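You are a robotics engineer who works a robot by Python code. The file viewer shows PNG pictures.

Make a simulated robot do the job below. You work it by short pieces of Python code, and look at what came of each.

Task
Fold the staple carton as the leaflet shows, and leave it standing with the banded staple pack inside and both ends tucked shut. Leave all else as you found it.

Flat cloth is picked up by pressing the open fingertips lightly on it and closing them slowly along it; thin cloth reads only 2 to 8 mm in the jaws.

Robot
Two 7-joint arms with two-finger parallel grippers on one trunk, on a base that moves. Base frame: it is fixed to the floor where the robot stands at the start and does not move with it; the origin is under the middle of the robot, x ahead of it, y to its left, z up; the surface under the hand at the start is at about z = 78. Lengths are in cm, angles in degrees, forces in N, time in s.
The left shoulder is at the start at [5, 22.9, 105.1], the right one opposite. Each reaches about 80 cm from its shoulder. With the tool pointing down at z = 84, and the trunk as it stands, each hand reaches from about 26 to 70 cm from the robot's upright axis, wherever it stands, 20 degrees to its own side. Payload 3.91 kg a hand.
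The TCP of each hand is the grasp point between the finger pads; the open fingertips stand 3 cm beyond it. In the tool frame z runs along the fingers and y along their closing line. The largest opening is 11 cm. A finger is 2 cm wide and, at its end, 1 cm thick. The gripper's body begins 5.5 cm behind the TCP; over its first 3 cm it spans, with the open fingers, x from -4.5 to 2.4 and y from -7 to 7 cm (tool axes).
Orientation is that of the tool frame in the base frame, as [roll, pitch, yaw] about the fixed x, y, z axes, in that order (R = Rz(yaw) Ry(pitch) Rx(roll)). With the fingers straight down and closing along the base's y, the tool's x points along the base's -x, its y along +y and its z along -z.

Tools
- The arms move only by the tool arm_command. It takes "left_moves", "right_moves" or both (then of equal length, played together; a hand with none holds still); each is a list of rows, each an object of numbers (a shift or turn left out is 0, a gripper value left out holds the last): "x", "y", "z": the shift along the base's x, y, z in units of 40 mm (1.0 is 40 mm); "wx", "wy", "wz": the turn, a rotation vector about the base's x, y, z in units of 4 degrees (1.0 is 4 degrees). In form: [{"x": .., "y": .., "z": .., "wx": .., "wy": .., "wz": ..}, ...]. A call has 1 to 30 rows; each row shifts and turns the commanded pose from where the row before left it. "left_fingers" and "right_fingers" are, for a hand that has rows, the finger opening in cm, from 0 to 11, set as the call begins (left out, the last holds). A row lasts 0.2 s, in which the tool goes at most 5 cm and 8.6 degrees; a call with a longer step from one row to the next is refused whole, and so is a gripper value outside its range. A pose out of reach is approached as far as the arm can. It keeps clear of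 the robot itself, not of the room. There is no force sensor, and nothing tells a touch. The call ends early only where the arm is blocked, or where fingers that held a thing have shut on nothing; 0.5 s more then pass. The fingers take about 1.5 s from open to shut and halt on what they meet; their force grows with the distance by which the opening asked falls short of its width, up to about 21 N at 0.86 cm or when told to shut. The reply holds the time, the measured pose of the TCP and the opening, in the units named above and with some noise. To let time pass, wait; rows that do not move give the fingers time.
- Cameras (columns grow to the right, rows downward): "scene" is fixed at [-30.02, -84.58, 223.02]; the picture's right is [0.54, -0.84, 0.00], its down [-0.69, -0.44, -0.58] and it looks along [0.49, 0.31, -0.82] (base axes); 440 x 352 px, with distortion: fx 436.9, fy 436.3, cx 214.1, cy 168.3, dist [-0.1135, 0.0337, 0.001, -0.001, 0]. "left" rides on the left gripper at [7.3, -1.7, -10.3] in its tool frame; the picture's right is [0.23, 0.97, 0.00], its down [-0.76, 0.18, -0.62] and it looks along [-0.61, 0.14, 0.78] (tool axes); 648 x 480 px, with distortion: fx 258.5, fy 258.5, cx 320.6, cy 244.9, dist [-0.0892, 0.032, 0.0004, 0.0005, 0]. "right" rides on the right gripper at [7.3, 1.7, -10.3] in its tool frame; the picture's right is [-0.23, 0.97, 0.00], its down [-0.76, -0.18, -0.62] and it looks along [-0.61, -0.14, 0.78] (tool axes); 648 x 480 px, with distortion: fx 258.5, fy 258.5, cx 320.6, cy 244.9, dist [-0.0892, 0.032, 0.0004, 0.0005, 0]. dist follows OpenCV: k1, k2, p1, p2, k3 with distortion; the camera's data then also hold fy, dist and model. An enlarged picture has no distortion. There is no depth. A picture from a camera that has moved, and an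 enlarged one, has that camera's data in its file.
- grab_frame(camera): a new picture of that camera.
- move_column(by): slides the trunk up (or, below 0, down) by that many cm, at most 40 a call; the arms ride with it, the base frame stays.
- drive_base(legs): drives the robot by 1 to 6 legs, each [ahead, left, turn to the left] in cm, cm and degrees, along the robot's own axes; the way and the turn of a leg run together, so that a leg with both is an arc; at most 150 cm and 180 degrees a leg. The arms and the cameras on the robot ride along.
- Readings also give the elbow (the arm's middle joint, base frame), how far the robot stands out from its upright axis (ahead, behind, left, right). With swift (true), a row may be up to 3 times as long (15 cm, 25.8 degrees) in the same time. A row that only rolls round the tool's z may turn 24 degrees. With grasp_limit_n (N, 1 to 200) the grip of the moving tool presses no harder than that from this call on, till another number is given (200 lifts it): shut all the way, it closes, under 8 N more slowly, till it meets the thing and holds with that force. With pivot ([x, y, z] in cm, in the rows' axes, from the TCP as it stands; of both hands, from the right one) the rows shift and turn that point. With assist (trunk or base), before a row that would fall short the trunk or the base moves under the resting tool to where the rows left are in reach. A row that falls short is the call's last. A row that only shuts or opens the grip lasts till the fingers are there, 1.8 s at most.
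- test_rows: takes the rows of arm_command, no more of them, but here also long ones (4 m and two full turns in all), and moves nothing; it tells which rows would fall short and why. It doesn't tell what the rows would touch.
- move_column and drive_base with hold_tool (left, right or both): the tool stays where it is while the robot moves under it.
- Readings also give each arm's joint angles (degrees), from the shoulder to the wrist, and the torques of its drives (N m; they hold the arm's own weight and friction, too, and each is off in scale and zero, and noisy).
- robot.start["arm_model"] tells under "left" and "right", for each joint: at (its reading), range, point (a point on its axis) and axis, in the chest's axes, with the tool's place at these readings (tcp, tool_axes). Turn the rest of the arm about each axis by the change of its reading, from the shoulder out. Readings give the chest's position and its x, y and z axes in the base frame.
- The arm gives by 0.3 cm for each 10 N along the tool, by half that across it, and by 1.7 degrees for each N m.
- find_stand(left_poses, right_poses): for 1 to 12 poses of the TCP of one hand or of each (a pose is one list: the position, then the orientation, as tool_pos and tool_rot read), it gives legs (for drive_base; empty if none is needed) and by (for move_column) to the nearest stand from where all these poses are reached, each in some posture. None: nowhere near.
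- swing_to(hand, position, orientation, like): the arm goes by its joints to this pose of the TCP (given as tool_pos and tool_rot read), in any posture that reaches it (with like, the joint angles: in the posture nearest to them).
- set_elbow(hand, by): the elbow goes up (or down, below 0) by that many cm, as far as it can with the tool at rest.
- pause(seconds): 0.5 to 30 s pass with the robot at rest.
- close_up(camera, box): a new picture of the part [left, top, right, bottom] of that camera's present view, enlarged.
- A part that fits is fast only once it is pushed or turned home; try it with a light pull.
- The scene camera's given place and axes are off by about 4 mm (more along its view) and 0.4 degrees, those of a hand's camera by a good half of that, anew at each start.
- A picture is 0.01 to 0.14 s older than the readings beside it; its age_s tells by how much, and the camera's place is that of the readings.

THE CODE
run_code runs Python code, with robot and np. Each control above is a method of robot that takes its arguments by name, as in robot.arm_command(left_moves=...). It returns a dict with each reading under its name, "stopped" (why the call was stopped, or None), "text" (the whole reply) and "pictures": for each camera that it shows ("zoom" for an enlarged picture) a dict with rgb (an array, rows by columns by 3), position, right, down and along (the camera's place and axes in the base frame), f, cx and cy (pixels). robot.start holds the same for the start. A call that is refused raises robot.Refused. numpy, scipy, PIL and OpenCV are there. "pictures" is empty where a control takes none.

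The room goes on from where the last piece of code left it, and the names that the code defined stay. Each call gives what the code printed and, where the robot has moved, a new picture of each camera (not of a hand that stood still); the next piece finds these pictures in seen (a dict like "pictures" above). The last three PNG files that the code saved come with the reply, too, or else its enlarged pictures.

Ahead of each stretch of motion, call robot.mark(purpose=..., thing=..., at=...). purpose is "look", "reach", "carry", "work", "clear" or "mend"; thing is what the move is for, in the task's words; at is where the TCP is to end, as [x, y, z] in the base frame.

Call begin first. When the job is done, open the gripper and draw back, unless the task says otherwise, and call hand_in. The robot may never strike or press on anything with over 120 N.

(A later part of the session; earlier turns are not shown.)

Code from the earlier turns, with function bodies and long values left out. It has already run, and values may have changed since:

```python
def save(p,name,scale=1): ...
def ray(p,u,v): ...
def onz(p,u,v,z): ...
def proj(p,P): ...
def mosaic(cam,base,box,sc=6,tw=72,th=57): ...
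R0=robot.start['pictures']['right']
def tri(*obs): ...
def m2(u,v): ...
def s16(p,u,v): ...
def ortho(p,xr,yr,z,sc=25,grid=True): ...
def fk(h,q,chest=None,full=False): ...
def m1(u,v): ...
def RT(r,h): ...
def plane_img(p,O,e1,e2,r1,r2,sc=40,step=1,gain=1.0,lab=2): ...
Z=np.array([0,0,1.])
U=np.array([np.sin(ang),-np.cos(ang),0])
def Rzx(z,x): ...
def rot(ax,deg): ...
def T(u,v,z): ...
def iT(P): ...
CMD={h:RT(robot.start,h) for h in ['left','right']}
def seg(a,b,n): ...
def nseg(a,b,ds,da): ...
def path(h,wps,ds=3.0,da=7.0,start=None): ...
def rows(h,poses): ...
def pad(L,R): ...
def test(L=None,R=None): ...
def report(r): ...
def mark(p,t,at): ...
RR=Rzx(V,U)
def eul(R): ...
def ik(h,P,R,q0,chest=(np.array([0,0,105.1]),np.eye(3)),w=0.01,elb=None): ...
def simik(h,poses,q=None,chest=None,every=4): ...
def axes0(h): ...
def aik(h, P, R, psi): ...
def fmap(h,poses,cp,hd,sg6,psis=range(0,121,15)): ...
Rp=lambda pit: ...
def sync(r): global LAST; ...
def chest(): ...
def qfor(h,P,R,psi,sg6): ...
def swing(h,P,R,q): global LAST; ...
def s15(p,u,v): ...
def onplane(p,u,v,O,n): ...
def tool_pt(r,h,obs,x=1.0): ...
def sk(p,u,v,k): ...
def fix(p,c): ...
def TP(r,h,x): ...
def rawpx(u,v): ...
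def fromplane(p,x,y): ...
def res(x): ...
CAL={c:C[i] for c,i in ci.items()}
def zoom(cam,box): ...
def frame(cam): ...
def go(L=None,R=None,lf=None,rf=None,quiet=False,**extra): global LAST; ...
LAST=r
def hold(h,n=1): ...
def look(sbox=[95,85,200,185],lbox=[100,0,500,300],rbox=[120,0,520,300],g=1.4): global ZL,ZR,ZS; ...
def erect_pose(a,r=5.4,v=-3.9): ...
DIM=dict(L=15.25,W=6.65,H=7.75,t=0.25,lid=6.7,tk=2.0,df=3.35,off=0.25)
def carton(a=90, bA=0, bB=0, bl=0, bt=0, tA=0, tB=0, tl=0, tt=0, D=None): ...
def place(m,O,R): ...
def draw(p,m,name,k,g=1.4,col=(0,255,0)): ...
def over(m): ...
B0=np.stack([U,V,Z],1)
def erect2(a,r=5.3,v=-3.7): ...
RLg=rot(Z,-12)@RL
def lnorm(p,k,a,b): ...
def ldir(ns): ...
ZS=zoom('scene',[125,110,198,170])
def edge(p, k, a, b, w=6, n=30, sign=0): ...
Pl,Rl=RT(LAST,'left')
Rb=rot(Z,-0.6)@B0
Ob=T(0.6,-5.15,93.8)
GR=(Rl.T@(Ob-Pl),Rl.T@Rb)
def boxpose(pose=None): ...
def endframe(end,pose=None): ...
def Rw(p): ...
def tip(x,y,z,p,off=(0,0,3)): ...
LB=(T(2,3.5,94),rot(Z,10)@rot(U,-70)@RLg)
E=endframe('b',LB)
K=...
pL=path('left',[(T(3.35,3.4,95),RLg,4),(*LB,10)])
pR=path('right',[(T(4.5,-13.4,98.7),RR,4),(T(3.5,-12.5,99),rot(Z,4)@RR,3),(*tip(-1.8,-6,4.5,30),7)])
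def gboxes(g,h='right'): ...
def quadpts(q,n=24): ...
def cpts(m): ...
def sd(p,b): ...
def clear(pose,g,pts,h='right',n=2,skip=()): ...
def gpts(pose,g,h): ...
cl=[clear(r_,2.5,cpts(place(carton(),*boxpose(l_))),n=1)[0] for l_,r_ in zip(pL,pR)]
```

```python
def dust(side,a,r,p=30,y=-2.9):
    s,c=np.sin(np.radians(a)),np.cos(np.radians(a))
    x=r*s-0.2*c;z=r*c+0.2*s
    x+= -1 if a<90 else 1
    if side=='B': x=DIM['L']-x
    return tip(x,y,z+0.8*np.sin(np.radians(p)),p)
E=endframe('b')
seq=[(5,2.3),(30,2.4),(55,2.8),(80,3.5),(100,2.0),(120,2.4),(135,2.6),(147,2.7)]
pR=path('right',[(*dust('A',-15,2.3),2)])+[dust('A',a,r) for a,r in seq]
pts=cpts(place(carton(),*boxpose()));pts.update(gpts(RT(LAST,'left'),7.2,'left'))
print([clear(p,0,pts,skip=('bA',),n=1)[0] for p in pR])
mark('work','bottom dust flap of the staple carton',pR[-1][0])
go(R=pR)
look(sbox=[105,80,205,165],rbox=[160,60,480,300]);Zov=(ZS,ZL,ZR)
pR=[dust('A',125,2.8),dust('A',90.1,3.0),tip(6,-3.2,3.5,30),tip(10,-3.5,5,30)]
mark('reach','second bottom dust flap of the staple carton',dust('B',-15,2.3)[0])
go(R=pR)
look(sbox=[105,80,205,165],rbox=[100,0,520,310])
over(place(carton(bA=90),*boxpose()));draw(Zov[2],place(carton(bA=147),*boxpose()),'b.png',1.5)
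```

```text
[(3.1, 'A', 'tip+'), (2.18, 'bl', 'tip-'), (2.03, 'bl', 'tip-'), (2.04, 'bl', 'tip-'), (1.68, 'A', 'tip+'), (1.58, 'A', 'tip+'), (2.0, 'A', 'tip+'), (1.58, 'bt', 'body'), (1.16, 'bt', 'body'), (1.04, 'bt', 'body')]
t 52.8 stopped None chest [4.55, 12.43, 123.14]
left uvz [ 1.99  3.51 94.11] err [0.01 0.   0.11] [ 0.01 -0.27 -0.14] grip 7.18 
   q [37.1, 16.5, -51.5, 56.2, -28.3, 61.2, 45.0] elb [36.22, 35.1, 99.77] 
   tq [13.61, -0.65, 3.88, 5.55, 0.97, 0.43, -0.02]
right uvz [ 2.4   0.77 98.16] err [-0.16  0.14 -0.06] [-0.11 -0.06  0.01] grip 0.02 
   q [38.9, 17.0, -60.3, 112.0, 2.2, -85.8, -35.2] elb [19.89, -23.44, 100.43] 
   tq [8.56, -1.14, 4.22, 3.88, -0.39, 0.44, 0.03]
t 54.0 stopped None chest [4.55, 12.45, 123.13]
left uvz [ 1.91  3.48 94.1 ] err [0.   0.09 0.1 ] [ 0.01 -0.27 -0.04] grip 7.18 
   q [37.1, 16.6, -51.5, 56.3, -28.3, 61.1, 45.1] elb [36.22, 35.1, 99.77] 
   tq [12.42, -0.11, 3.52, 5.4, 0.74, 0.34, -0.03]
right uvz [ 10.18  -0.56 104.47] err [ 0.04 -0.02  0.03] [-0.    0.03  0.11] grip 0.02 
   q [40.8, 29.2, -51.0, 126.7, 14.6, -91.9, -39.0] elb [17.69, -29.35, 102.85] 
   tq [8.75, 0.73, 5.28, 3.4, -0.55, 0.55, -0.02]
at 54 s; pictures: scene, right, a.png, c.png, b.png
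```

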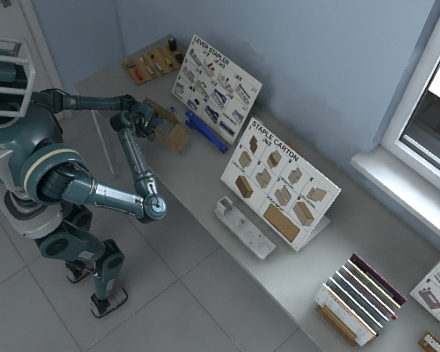

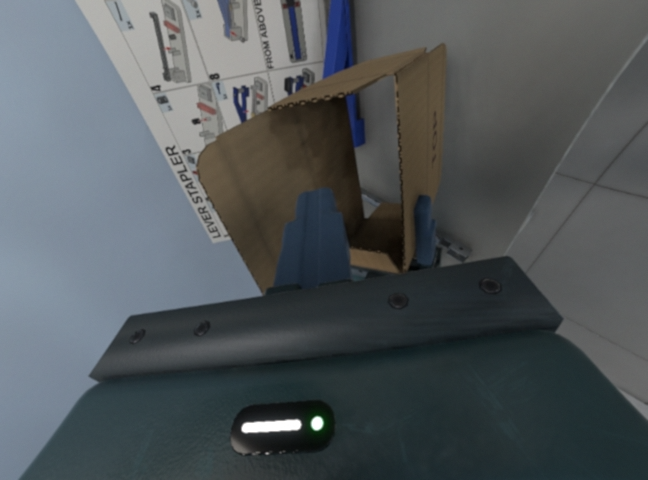

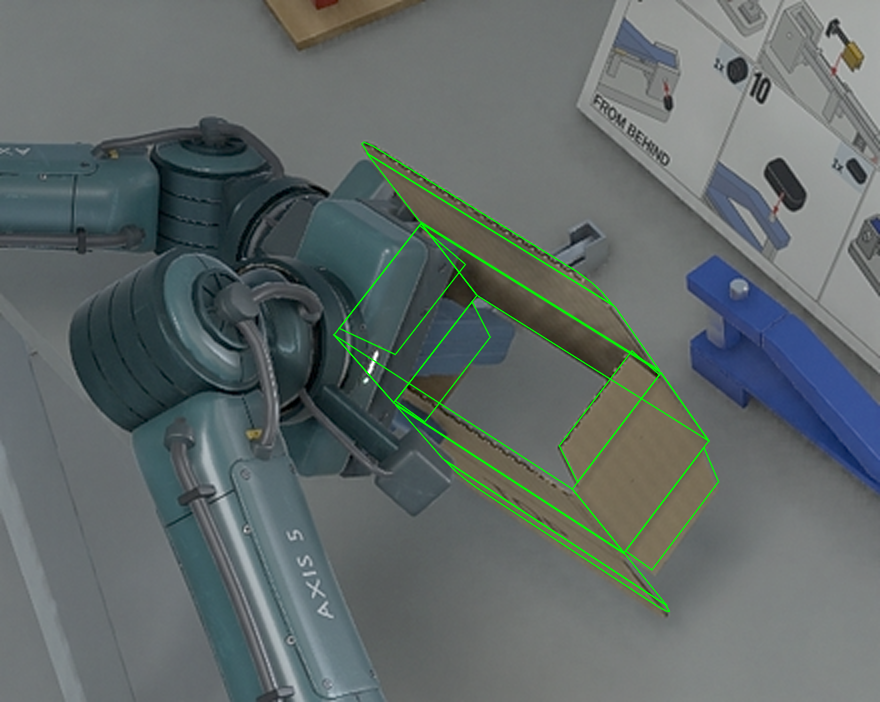

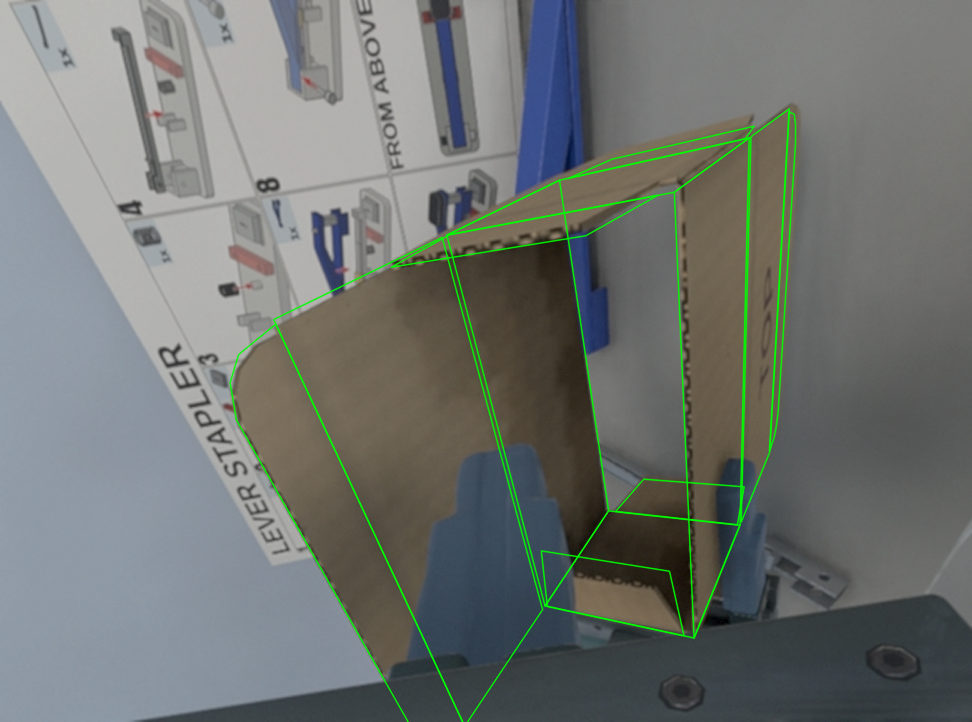

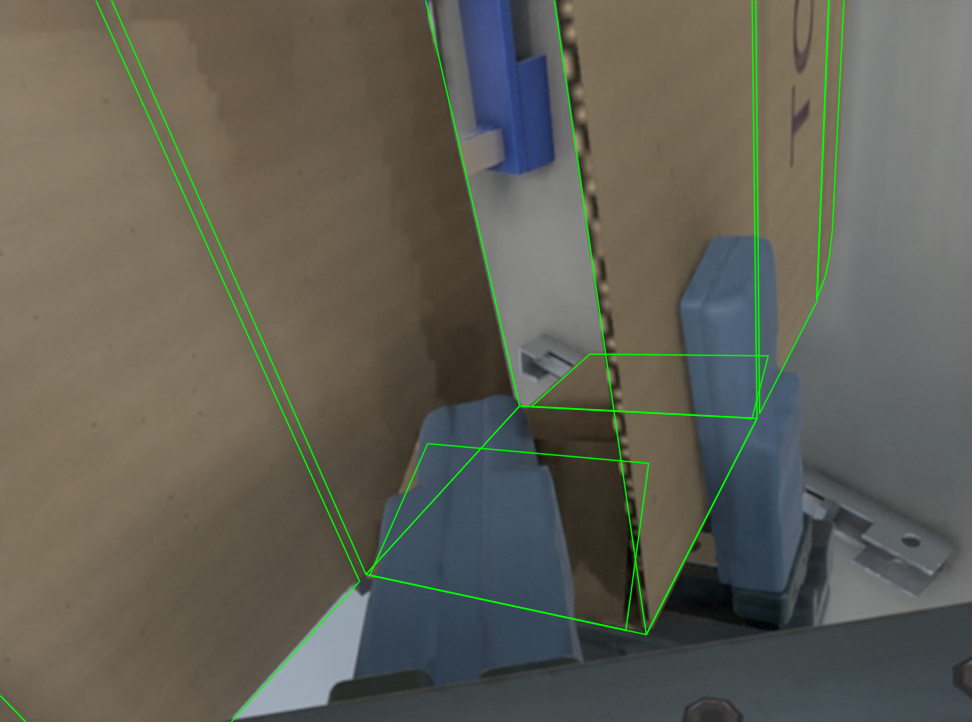

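```python
def px(p,P,k): return (proj(p,P)+.5)*k-.5
for a in [60,65,70,75,80]: print(a,px(ZR,place(carton(bA=a),*boxpose())['bA'][2],1.5))
for a in [125,130,135,140]: print(a,px(Zov[2],place(carton(bA=a),*boxpose())['bA'][1:3],1.5).ravel())
z=zoom('right',[320,200,440,290]);draw(z,place(carton(bA=75),*boxpose()),'a.png',1.5,g=1.7)
draw(Zov[2],place(carton(bA=135),*boxpose()),'b.png',1.5,g=2)
draw(Zov[0],place(carton(bA=135),*boxpose()),'c.png',2.5,g=1.7)
```

```text
60 [[655.04 609.84]]
65 [[657.14 602.28]]
70 [[659.36 595.05]]
75 [[661.69 588.22]]
80 [[664.08 581.85]]
125 [393.98 428.9  626.04 447.29]
130 [402.25 430.4  631.78 448.76]
135 [410.12 432.98 637.12 451.53]
140 [417.57 436.56 642.03 455.49]
at 54 s; pictures: a.png, b.png, c.png
```

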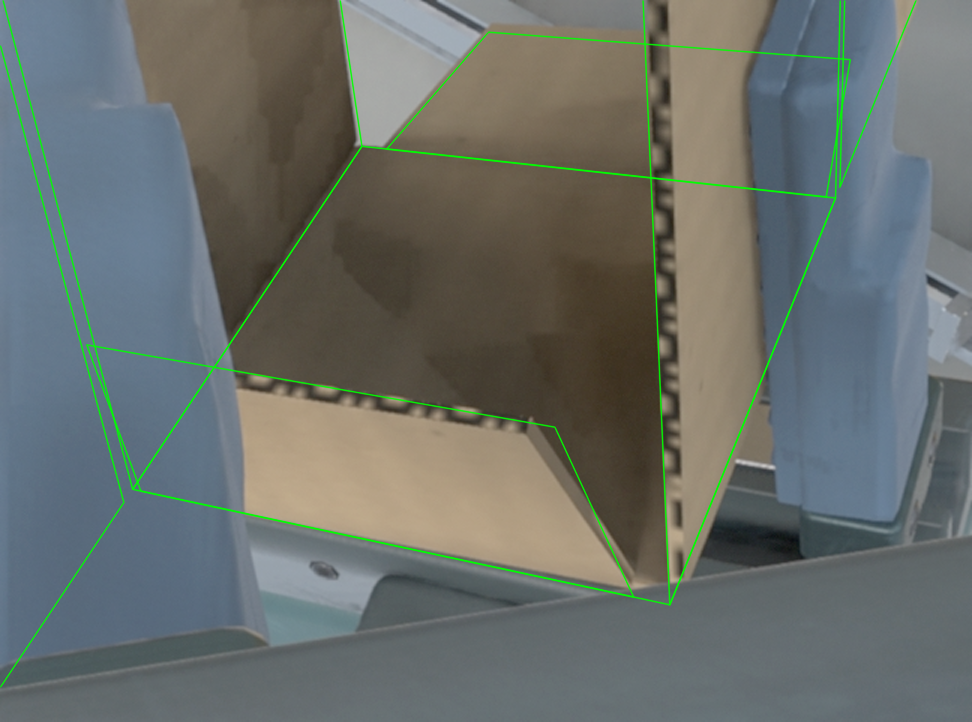

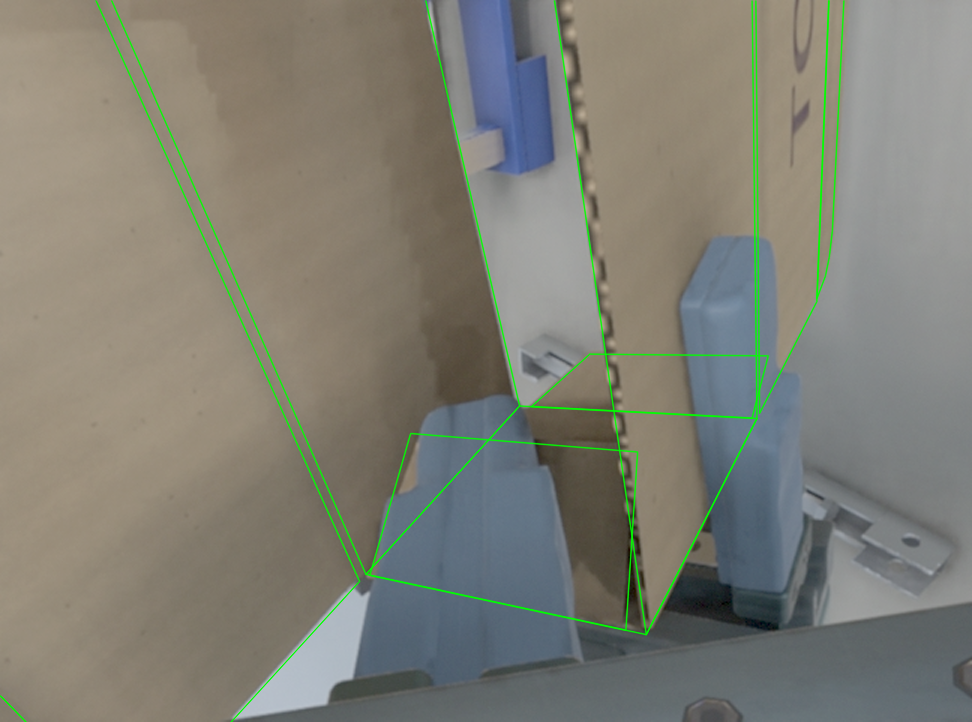

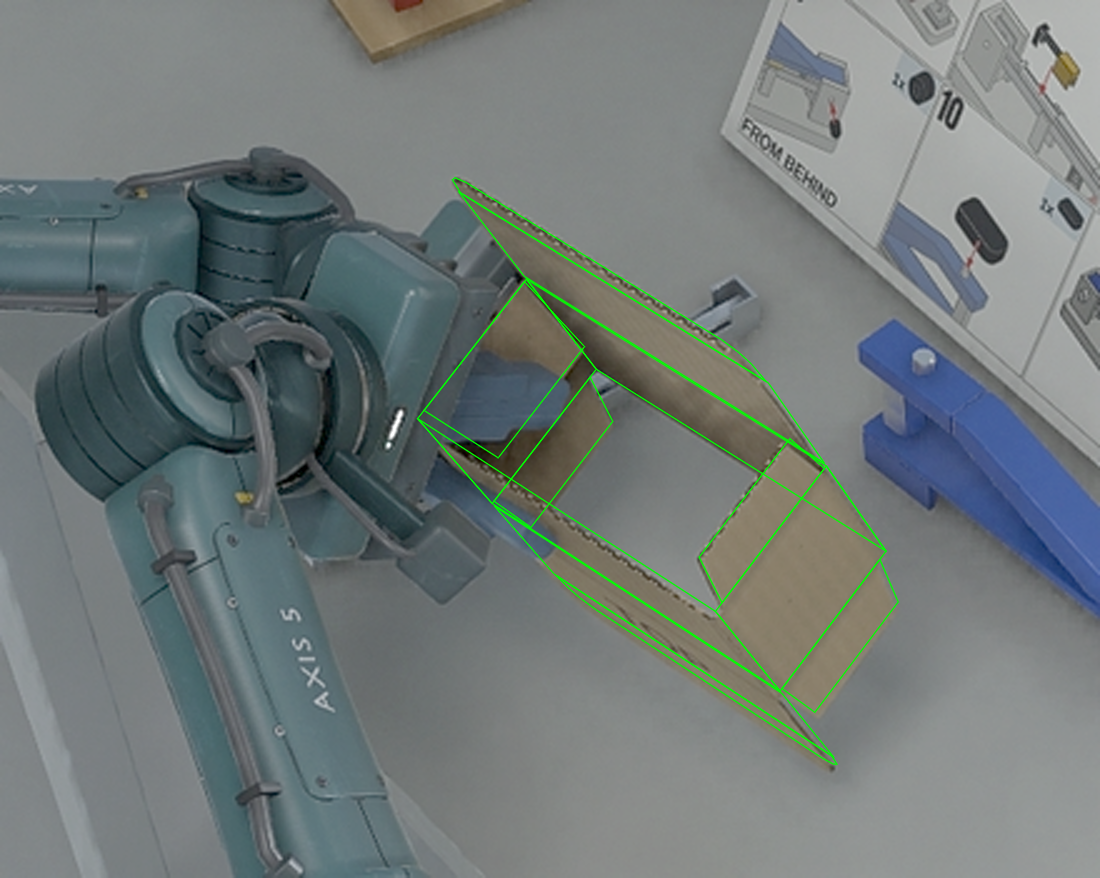

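```python
seq=[(5,2.3),(30,2.4),(55,2.8),(80,3.5),(100,2.0),(122,2.4),(142,2.7),(158,2.8)]
p1=[tip(14,-3.3,5,30),tip(17,-3,4.6,30),dust('B',-15,2.3)]
p2=[dust('B',a,r,y=-3.0) for a,r in seq]
p3=[dust('B',130,2.9),dust('B',90.1,3.1),tip(10,-3.2,4,27)]
pts=cpts(place(carton(bA=75),*boxpose()))
print([clear(p,0,pts,n=1)[0] for p in p1],[clear(p,0,pts,skip=('bB',),n=1)[0] for p in p2+p3])
go(R=p1,quiet=True)
mark('work','second bottom dust flap of the staple carton',p2[-1][0])
go(R=p2)
look(sbox=[105,80,205,165],rbox=[160,60,480,300]);Zov=(ZS,ZL,ZR)
mark('reach','bottom tuck flap of the staple carton',tip(8,0,8,0)[0])
go(R=p3)
look(sbox=[105,80,205,165],rbox=[100,0,520,310])
over(place(carton(a=91.2,bA=75,bB=85),*boxpose()))
```

```text
[(1.12, 'bB', 'tip+'), (1.1, 'bB', 'tip+'), (0.88, 'bB', 'tip+')] [(2.13, 'bl', 'tip-'), (2.03, 'B', 'tip+'), (1.62, 'B', 'tip+'), (1.48, 'B', 'tip+'), (1.92, 'B', 'tip+'), (1.53, 'bt', 'body'), (1.01, 'back', 'fin+'), (0.75, 'back', 'fin+'), (1.1, 'bt', 'body'), (2.04, 'bl', 'tip-'), (2.3, 'bl', 'tip-')]
t 57.0 stopped None chest [4.55, 12.44, 123.13]
left uvz [ 1.93  3.45 94.11] err [-0.03  0.08  0.11] [ 0.32  0.   -0.23] grip 7.18 
   q [37.2, 16.7, -51.7, 56.5, -28.4, 60.9, 45.6] elb [36.2, 34.98, 99.63] 
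   tq [13.04, -0.74, 3.88, 5.2, 1.0, 0.59, -0.03]
right uvz [12.53  2.79 97.82] err [ 0.05  0.18 -0.13] [-0.    0.03  0.01] grip 0.02 
   q [34.7, 33.3, -51.1, 117.4, 11.7, -76.1, -40.6] elb [14.29, -30.46, 101.69] 
   tq [8.25, 2.07, 5.33, 3.54, -0.39, 0.42, -0.03]
t 58.5 stopped None chest [4.55, 12.43, 123.13]
left uvz [ 1.92  3.45 94.12] err [-0.03  0.09  0.12] [ 0.13  0.02 -0.36] grip 7.18 
   q [37.2, 16.6, -51.6, 56.3, -28.3, 61.1, 45.4] elb [36.2, 34.98, 99.63] 
   tq [12.62, 0.43, 3.6, 4.95, 0.76, 0.32, 0.0]
right uvz [  9.88   0.09 103.69] err [ 0.02  0.18 -0.03] [0.03 0.33 0.21] grip 0.02 
   q [41.3, 27.6, -50.1, 123.5, 17.1, -92.8, -40.6] elb [18.31, -28.5, 102.4] 
   tq [8.87, 0.52, 4.92, 3.1, -0.54, 0.57, 0.02]
at 59 s; pictures: scene, right, a.png, b.png, c.png
```

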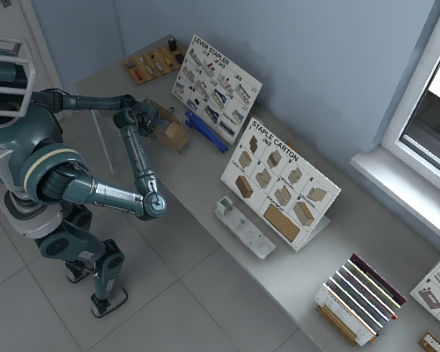

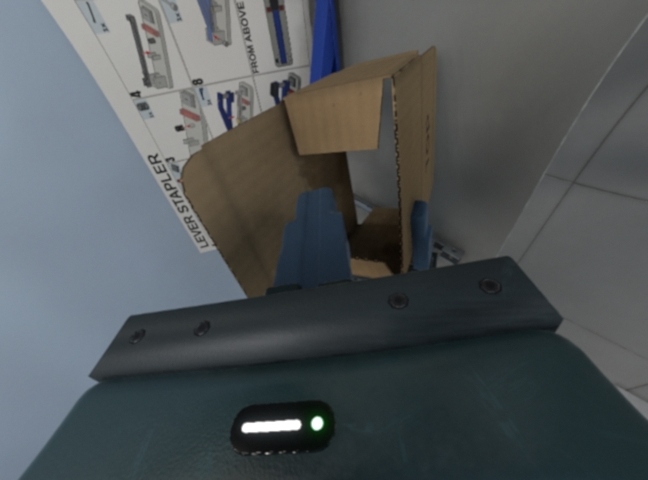

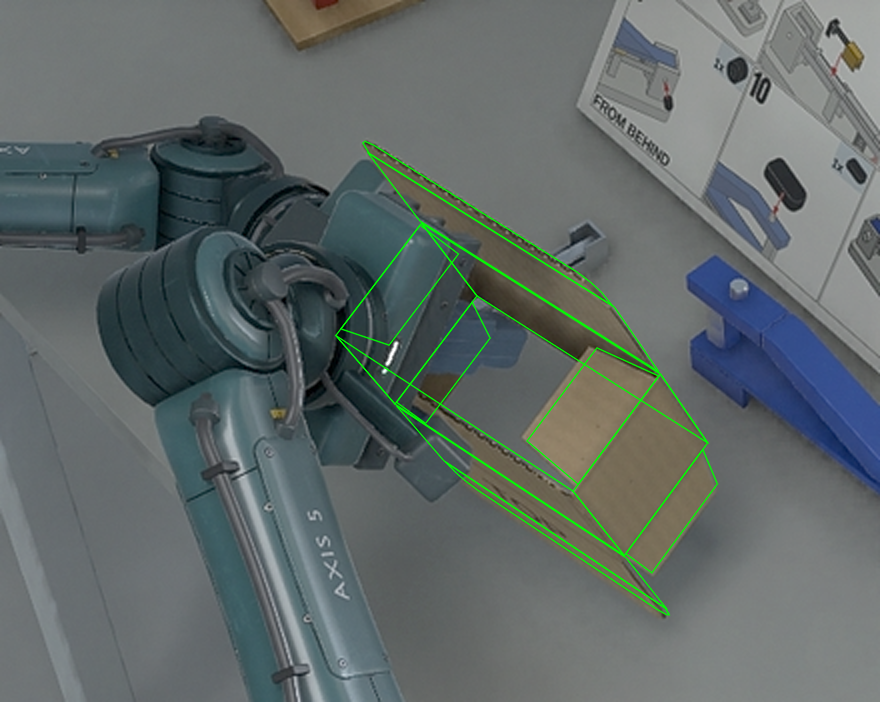

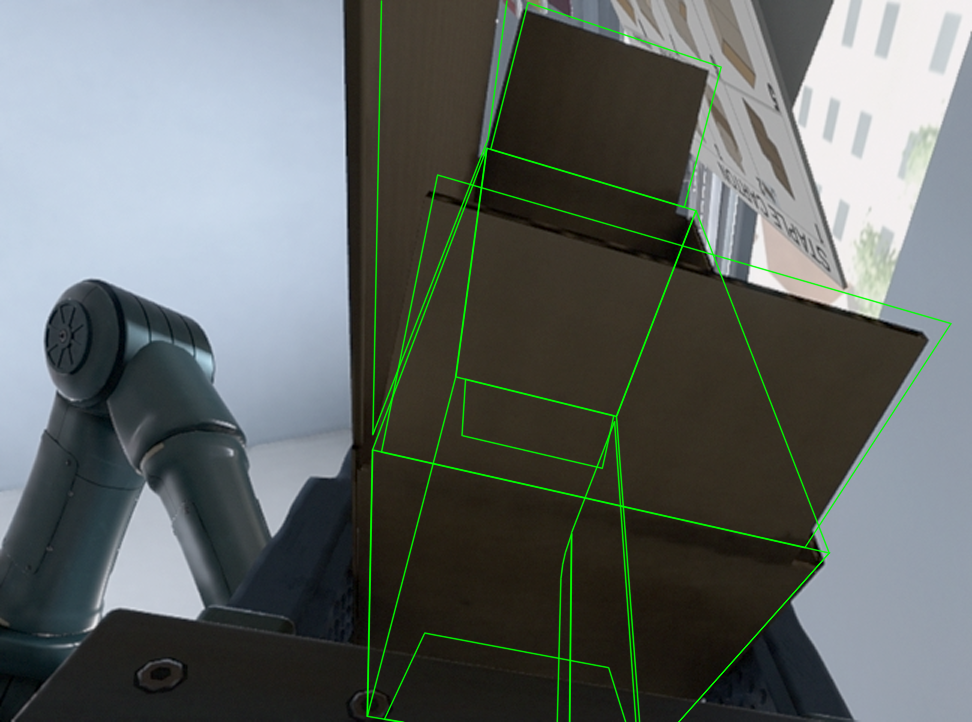

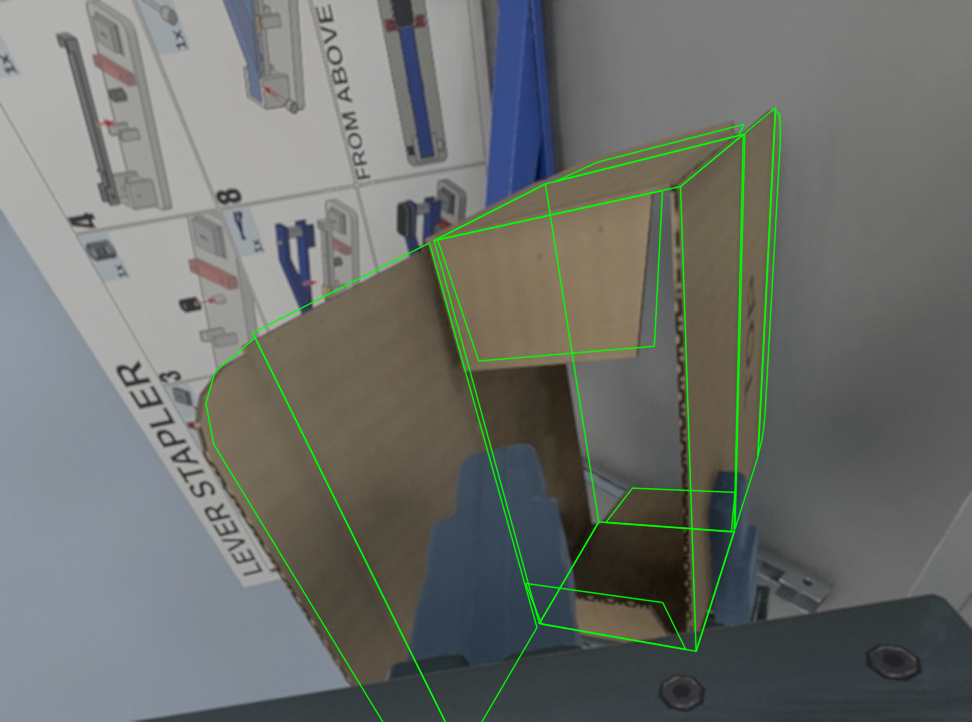

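```python
Rf=fix(R0,CAL['right'])
print([tool_pt(robot.start,'right',(Rf,u,v),2.4) for u,v in [(133,310),(513,257),(89,378),(560,331)]])
_gb=gboxes
def gboxes(g,h='right'):
    B=_gb(g,h);w=max(5.6,g/2+1.6);B['body']=(np.array([-2.5,-w,-10.]),np.array([2.5,w,-5.4]));return B
E=endframe('b')
DIM['lid']=6.75
def lidpts(th,ph):
    t=np.radians(th);q=np.radians(th+ph)
    d=np.array([-np.sin(t),np.cos(t)]);n=np.array([np.cos(t),np.sin(t)])
    return np.array([0,DIM['off']])+DIM['lid']*d,d,n,np.array([-np.sin(q),np.cos(q)]),np.array([np.cos(q),np.sin(q)])
XT=6.5
def pinch(th,ph,s=0.65):
    C,d,n,d2,n2=lidpts(th,ph);q=C+s*d2+0.1*n2
    return tip(XT,q[0],q[1],th+ph)
pR=[tip(9,-3.1,6,21),tip(8,-2.9,8.3,15),tip(7,-2,10,9),tip(XT,-0.3,10,5),tip(XT,0,8.8,5),pinch(0,5)]
pts=cpts(place(carton(bA=75,bB=82),*boxpose()))
print([clear(p,2,pts,n=1)[0] for p in pR])
fold=[pinch(-15*k/12,5+101*k/12) for k in range(1,13)]
test(R=pR+fold)
mark('reach','bottom tuck flap of the staple carton',pR[-1][0])
go(R=pR,rf=2.0)
look(sbox=[105,80,205,165],rbox=[160,40,500,290])
over(place(carton(a=91.2,bA=75,bB=82),*boxpose()))
```

```text
[array([ 2.4 , -5.18, -5.43]), array([ 2.4 ,  5.58, -5.68]), array([ 2.4 , -5.11, -7.51]), array([ 2.4 ,  5.32, -7.66])]
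[(1.23, 'bl', 'tip-'), (0.97, 'bt', 'tip-'), (1.3, 'bt', 'tip-'), (1.29, 'bt', 'tip-'), (0.98, 'bt', 'tip-'), (0.93, 'bt', 'tip-')]
every row is in reach
t 60.8 stopped None chest [4.5, 12.48, 123.05]
left uvz [ 1.92  3.46 94.12] err [-0.02  0.09  0.12] [ 0.13  0.02 -0.26] grip 7.18 
   q [37.2, 16.7, -51.6, 56.5, -28.3, 61.1, 45.5] elb [36.2, 34.98, 99.63] 
   tq [12.72, 0.09, 3.73, 5.23, 0.74, 0.36, 0.0]
right uvz [  6.06   2.1  108.97] err [-0.06 -0.06  0.02] [ 0.02 -0.1   0.22] grip 2.0 
   q [63.3, 16.0, -51.6, 103.4, 44.3, -109.6, -38.5] elb [27.57, -25.18, 110.37] 
   tq [12.67, -1.27, 5.7, 2.34, -0.21, 0.21, 0.01]
at 61 s; pictures: scene, right, a.png, b.png, c.png
```

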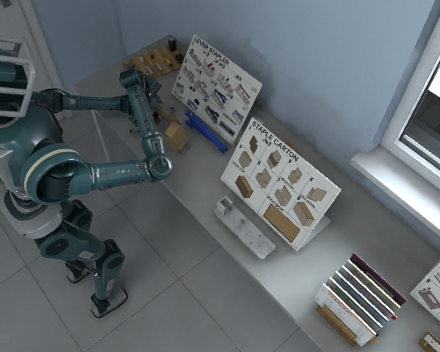

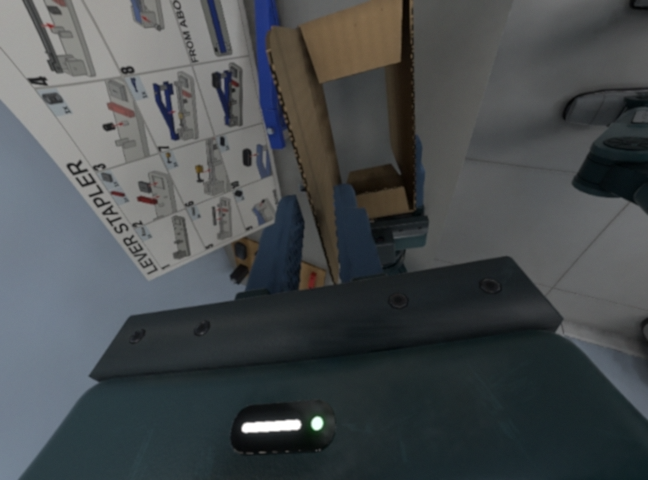

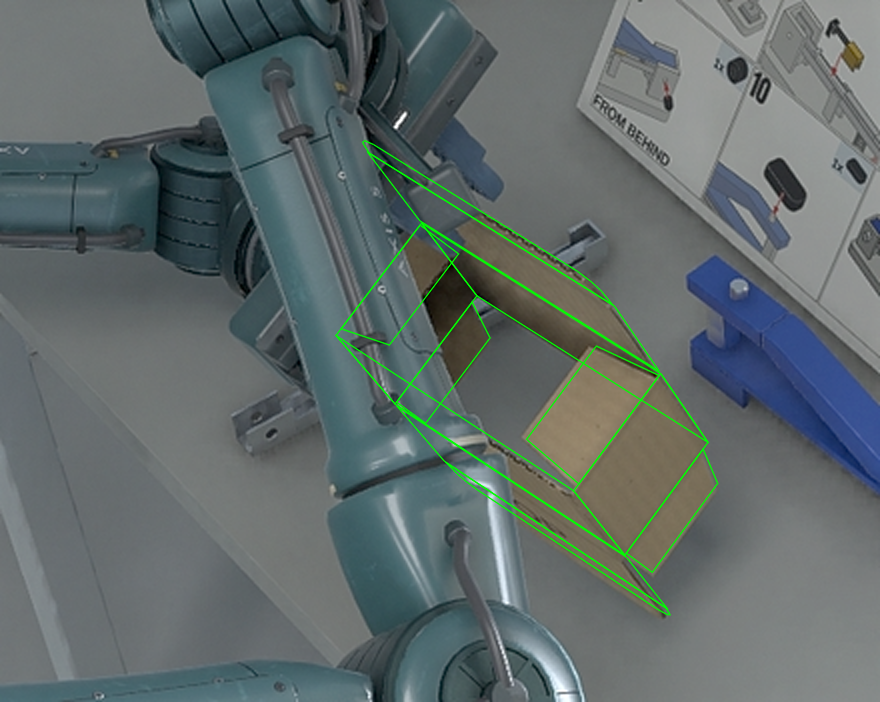

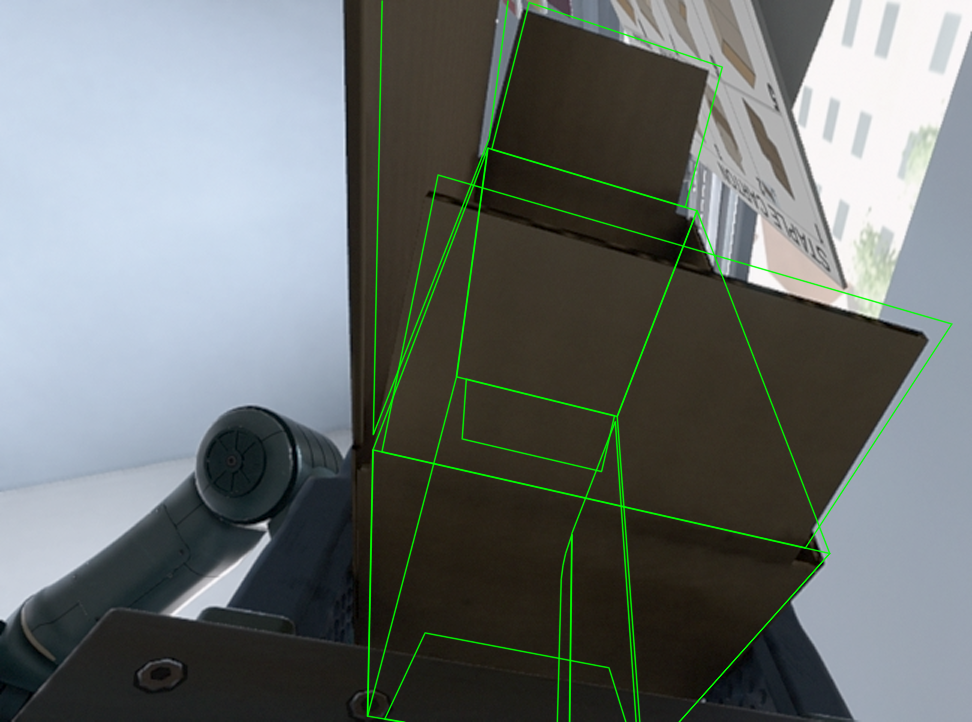

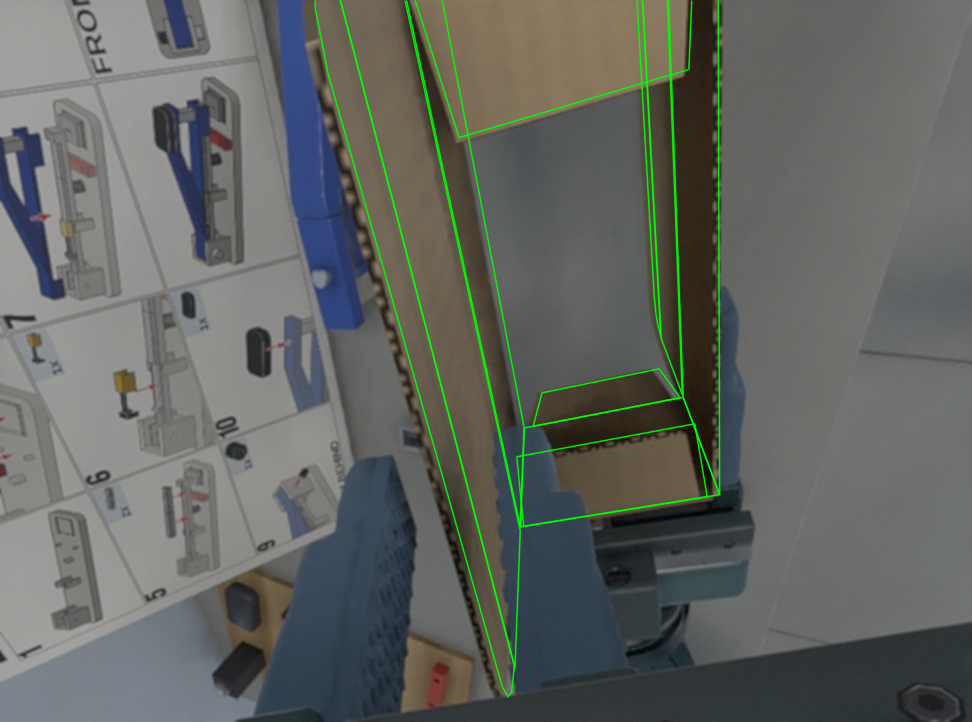

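```python
mark('work','bottom tuck flap of the staple carton',fold[-1][0])
go(R=hold('right'),rf=0,grasp_limit_n=12,quiet=True)
print(LAST['right_grip_width'])
assert LAST['right_grip_width']<0.4
go(R=fold)
look(sbox=[115,85,190,150],rbox=[160,40,500,290])
over(place(carton(a=91.2,bA=75,bB=82,bl=-15,bt=106),*boxpose()));draw(ZS,{},'b.png',2.5)
```

```text
0.07
t 64.9 stopped None chest [4.49, 12.48, 123.01]
left uvz [ 1.92  3.49 94.15] err [0.01 0.08 0.15] [ 0.29  0.28 -0.27] grip 7.18 
   q [37.2, 16.8, -51.7, 56.8, -28.3, 60.7, 45.9] elb [36.28, 35.03, 99.44] 
   tq [11.27, -0.64, 3.04, 4.87, 0.41, 0.78, -0.24]
right uvz [  6.08   1.83 104.74] err [-0.05  0.02 -0.03] [0.03 0.   0.32] grip 0.15 
   q [38.8, 29.6, -79.6, 106.1, -71.0, -67.2, 13.1] elb [16.64, -28.88, 101.54] 
   tq [9.67, 0.06, 6.09, 4.37, -0.78, -0.35, 0.04]
at 65 s; pictures: scene, right, a.png, c.png, b.png
```

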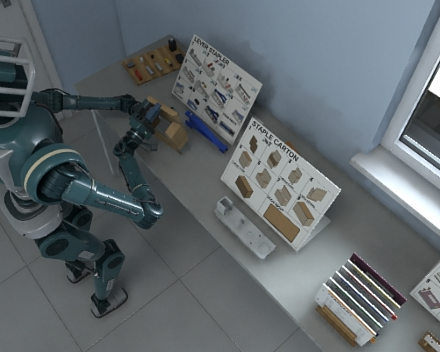

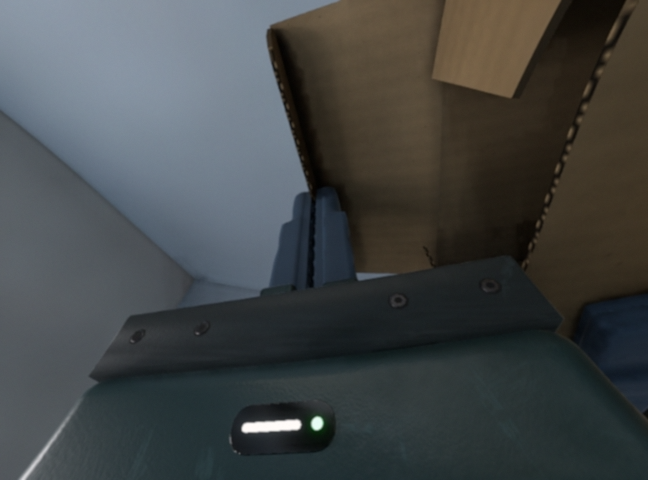

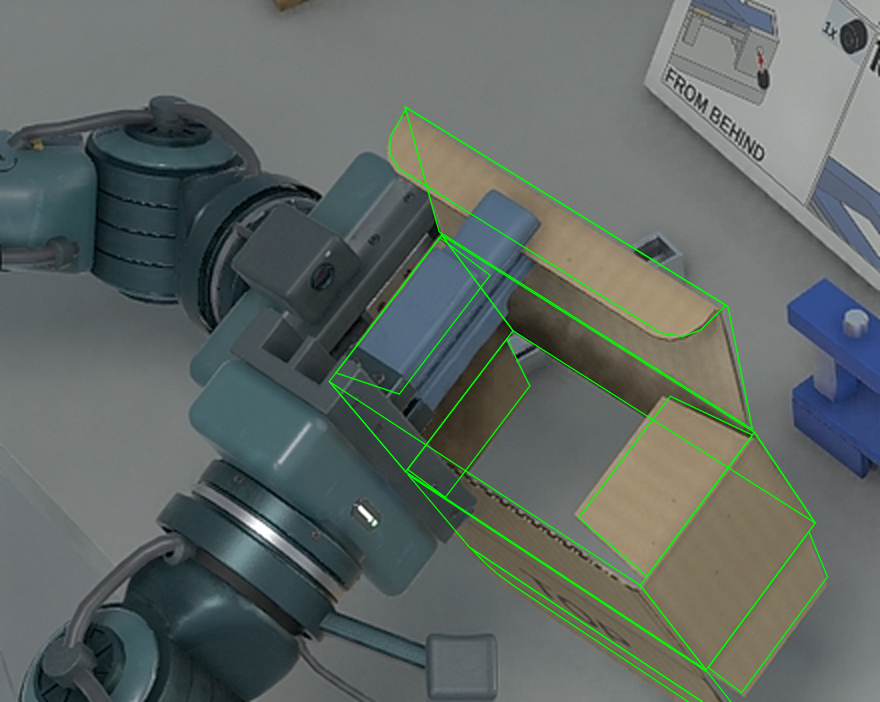

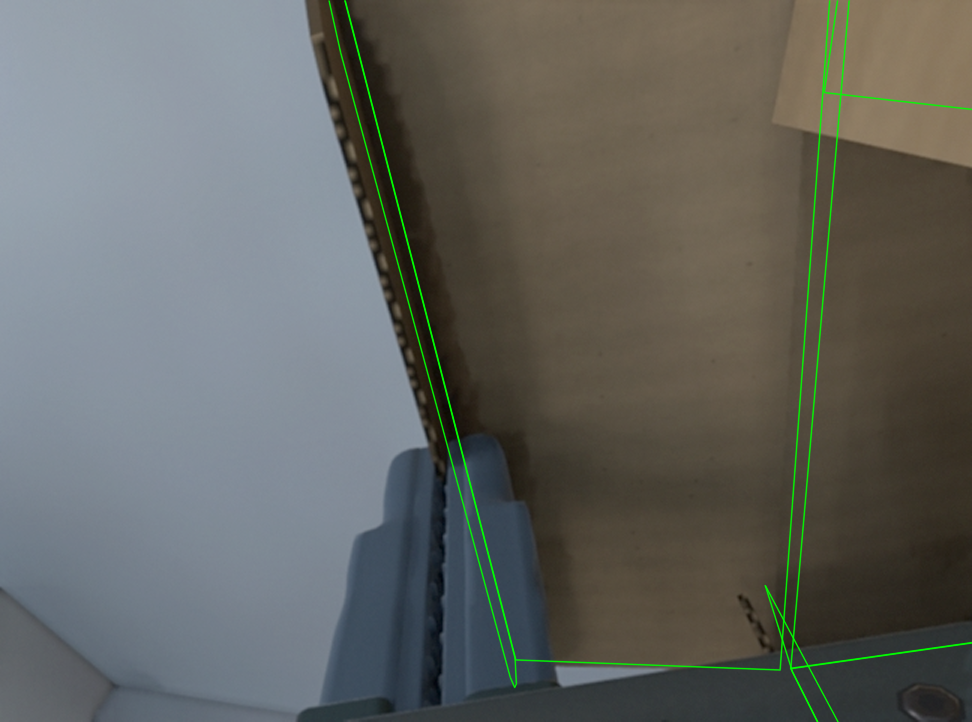

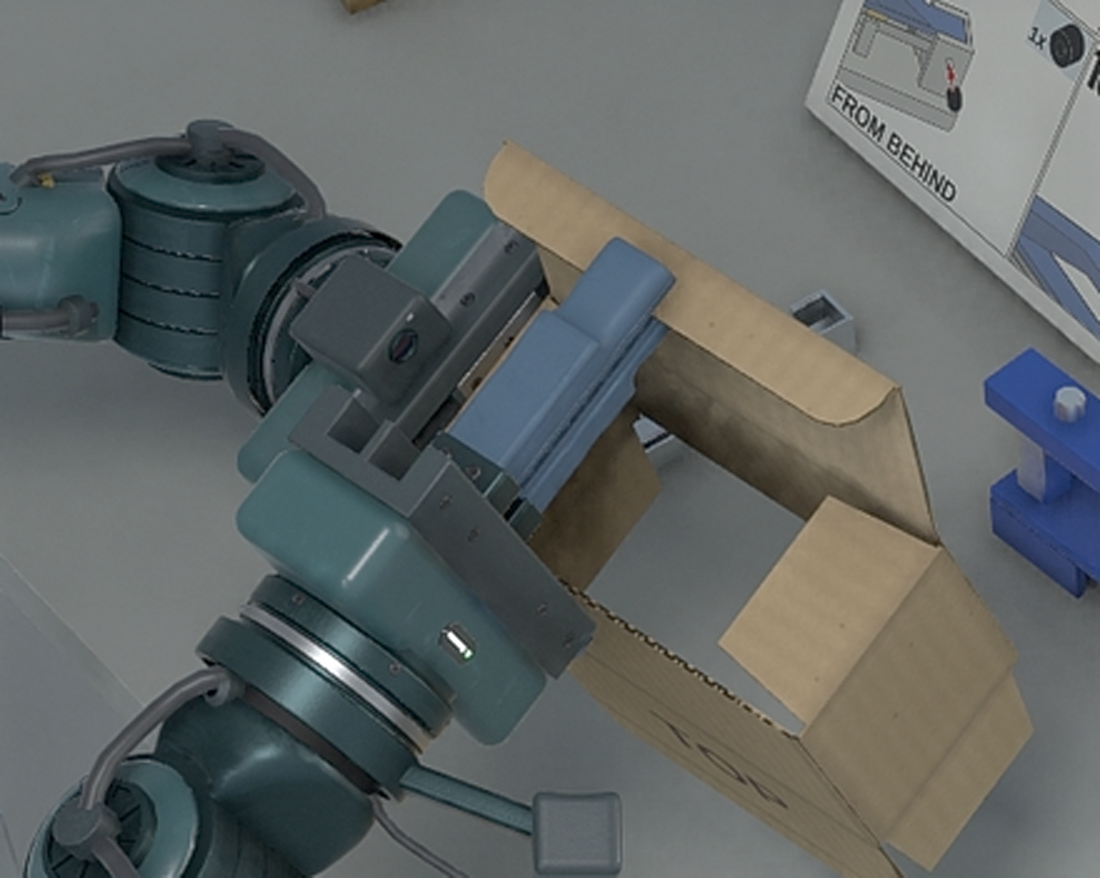

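```python
way=[(0.6,6.85,84),(0.1,6.9,76),(-0.2,6.9,68),(-0.3,6.9,60),(-0.4,6.85,52),(-0.45,6.7,44),(-0.5,6.3,36),(-0.5,5.6,28)]
pR=[tip(XT,y,z,p) for y,z,p in way]
pts=cpts(place(carton(bA=75,bB=82,bl=-1,bt=60),*boxpose()))
print([clear(p,3.2,pts,n=1)[0] for p in pR])
mark('reach','bottom lid of the staple carton',pR[-1][0])
go(R=pR,rf=3.2)
look(sbox=[115,85,190,150],rbox=[180,0,520,270])
over(place(carton(a=91.2,bA=75,bB=82,bl=-1,bt=60),*boxpose()))
```

```text
[(-0.22, 'bl', 'tip+'), (0.48, 'bl', 'tip+'), (0.99, 'bl', 'tip+'), (1.22, 'bt', 'tip-'), (1.15, 'bt', 'tip-'), (0.95, 'bl', 'tip-'), (0.61, 'bl', 'tip-'), (0.31, 'bl', 'tip-')]
t 66.9 stopped None chest [4.59, 12.42, 123.07]
left uvz [ 1.92  3.45 94.12] err [-0.03  0.09  0.12] [ 0.13  0.02 -0.16] grip 7.18 
   q [37.2, 16.6, -51.6, 56.2, -28.3, 61.2, 45.4] elb [35.97, 35.03, 99.69] 
   tq [13.18, 0.02, 3.85, 5.01, 0.8, 0.31, -0.03]
right uvz [  6.08   1.29 106.16] err [-0.07  0.1   0.04] [-0.16  0.12  0.12] grip 3.26 
   q [53.5, 24.1, -59.7, 118.7, 20.2, -94.2, -32.4] elb [22.97, -28.21, 106.64] 
   tq [10.63, -0.12, 5.52, 3.06, -0.65, 0.44, 0.02]
at 67 s; pictures: scene, right, a.png, b.png, c.png
```

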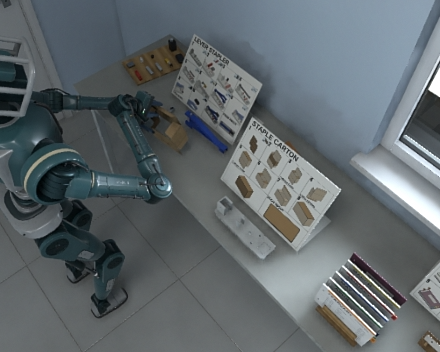

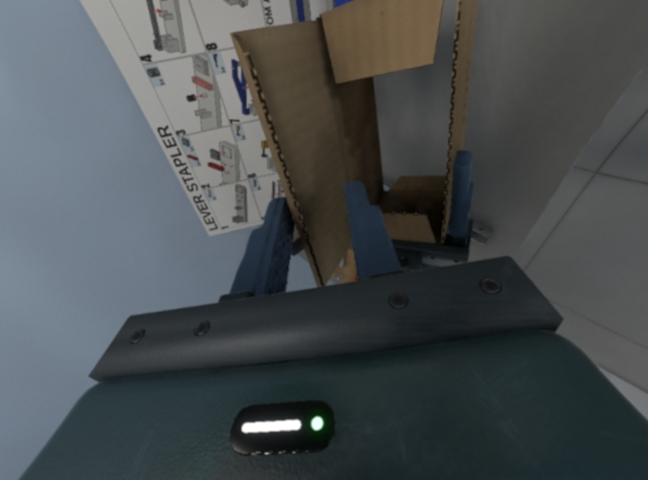

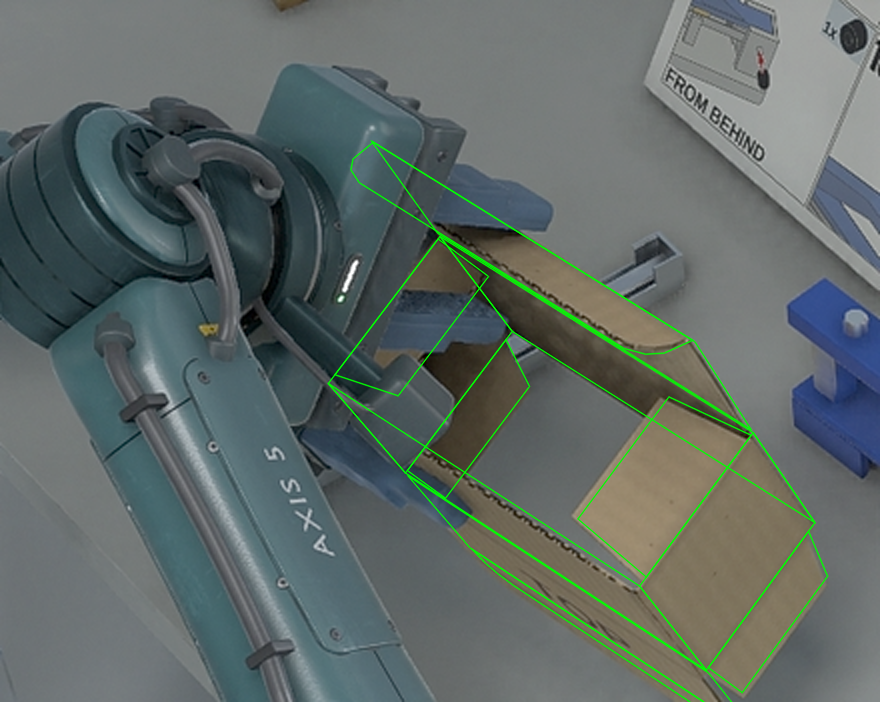

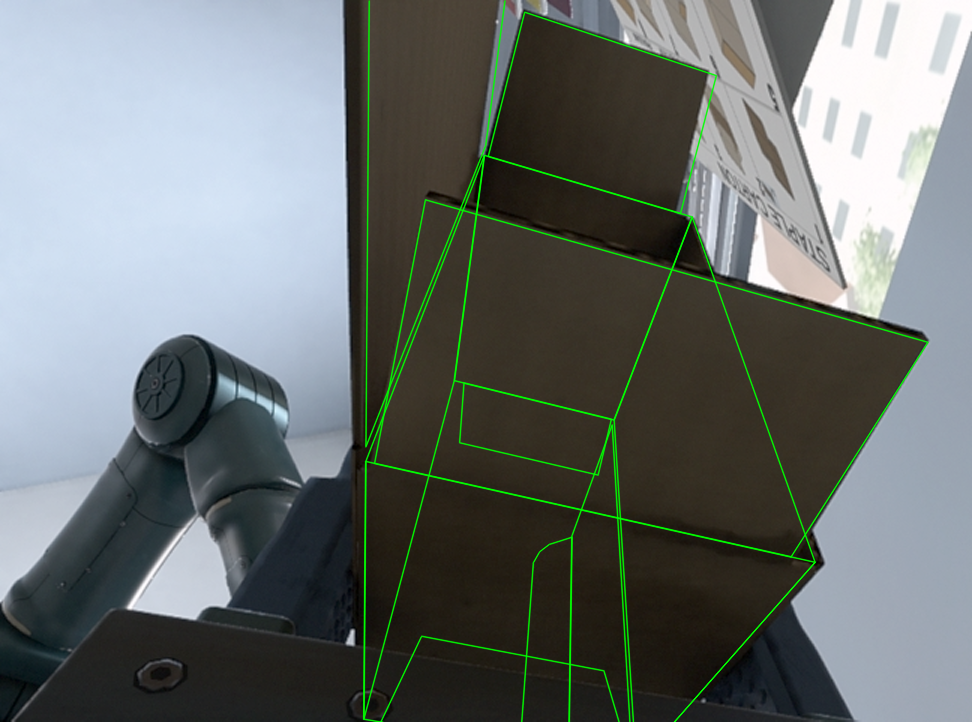

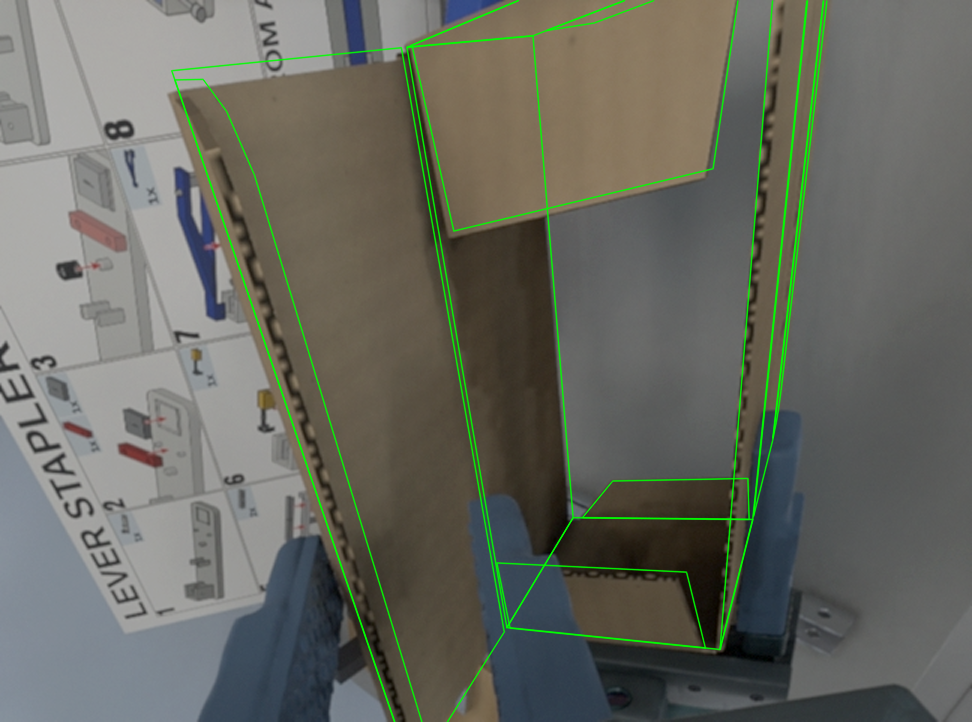

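```python
def Fpose(th,p,g,m=1.1):
    C,d,n,d2,n2=lidpts(th,0);pr=np.radians(p);h=np.array([np.sin(pr),-np.cos(pr)])
    F=C+0.2*n+(m*h if th<p else -m*d)
    return tip(XT,F[0],F[1],p,off=(0,-g/2,3))
pR=[Fpose(th,p,3.25,1.2) for th,p in [(5,26),(15,24),(24,22),(32,20),(40,18),(48,16)]]
mark('work','bottom lid of the staple carton',Fpose(90,20,3.2)[0])
go(R=pR)
look(sbox=[115,85,190,150],rbox=[180,0,520,270])
over(place(carton(a=91.2,bA=75,bB=82,bl=48,bt=54),*boxpose()));draw(ZS,{},'b.png',2.5)
```

```text
t 68.5 stopped None chest [4.59, 12.42, 123.06]
left uvz [ 1.87  3.45 94.11] err [-0.01  0.14  0.11] [ 0.04 -0.16 -0.25] grip 7.19 
   q [37.2, 16.6, -51.6, 56.1, -28.3, 61.5, 45.2] elb [35.97, 35.03, 99.69] 
   tq [13.08, -0.9, 4.21, 5.85, 1.07, 0.29, 0.02]
right uvz [  6.71  -2.24 103.03] err [-0.03  0.1   0.03] [-0.19 -0.17  0.02] grip 3.28 
   q [51.8, 24.2, -59.4, 120.1, 28.9, -101.0, -31.1] elb [22.26, -27.74, 106.08] 
   tq [9.42, -0.66, 4.54, 2.61, 0.02, 0.3, 0.01]
at 68 s; pictures: scene, right, a.png, c.png, b.png
```

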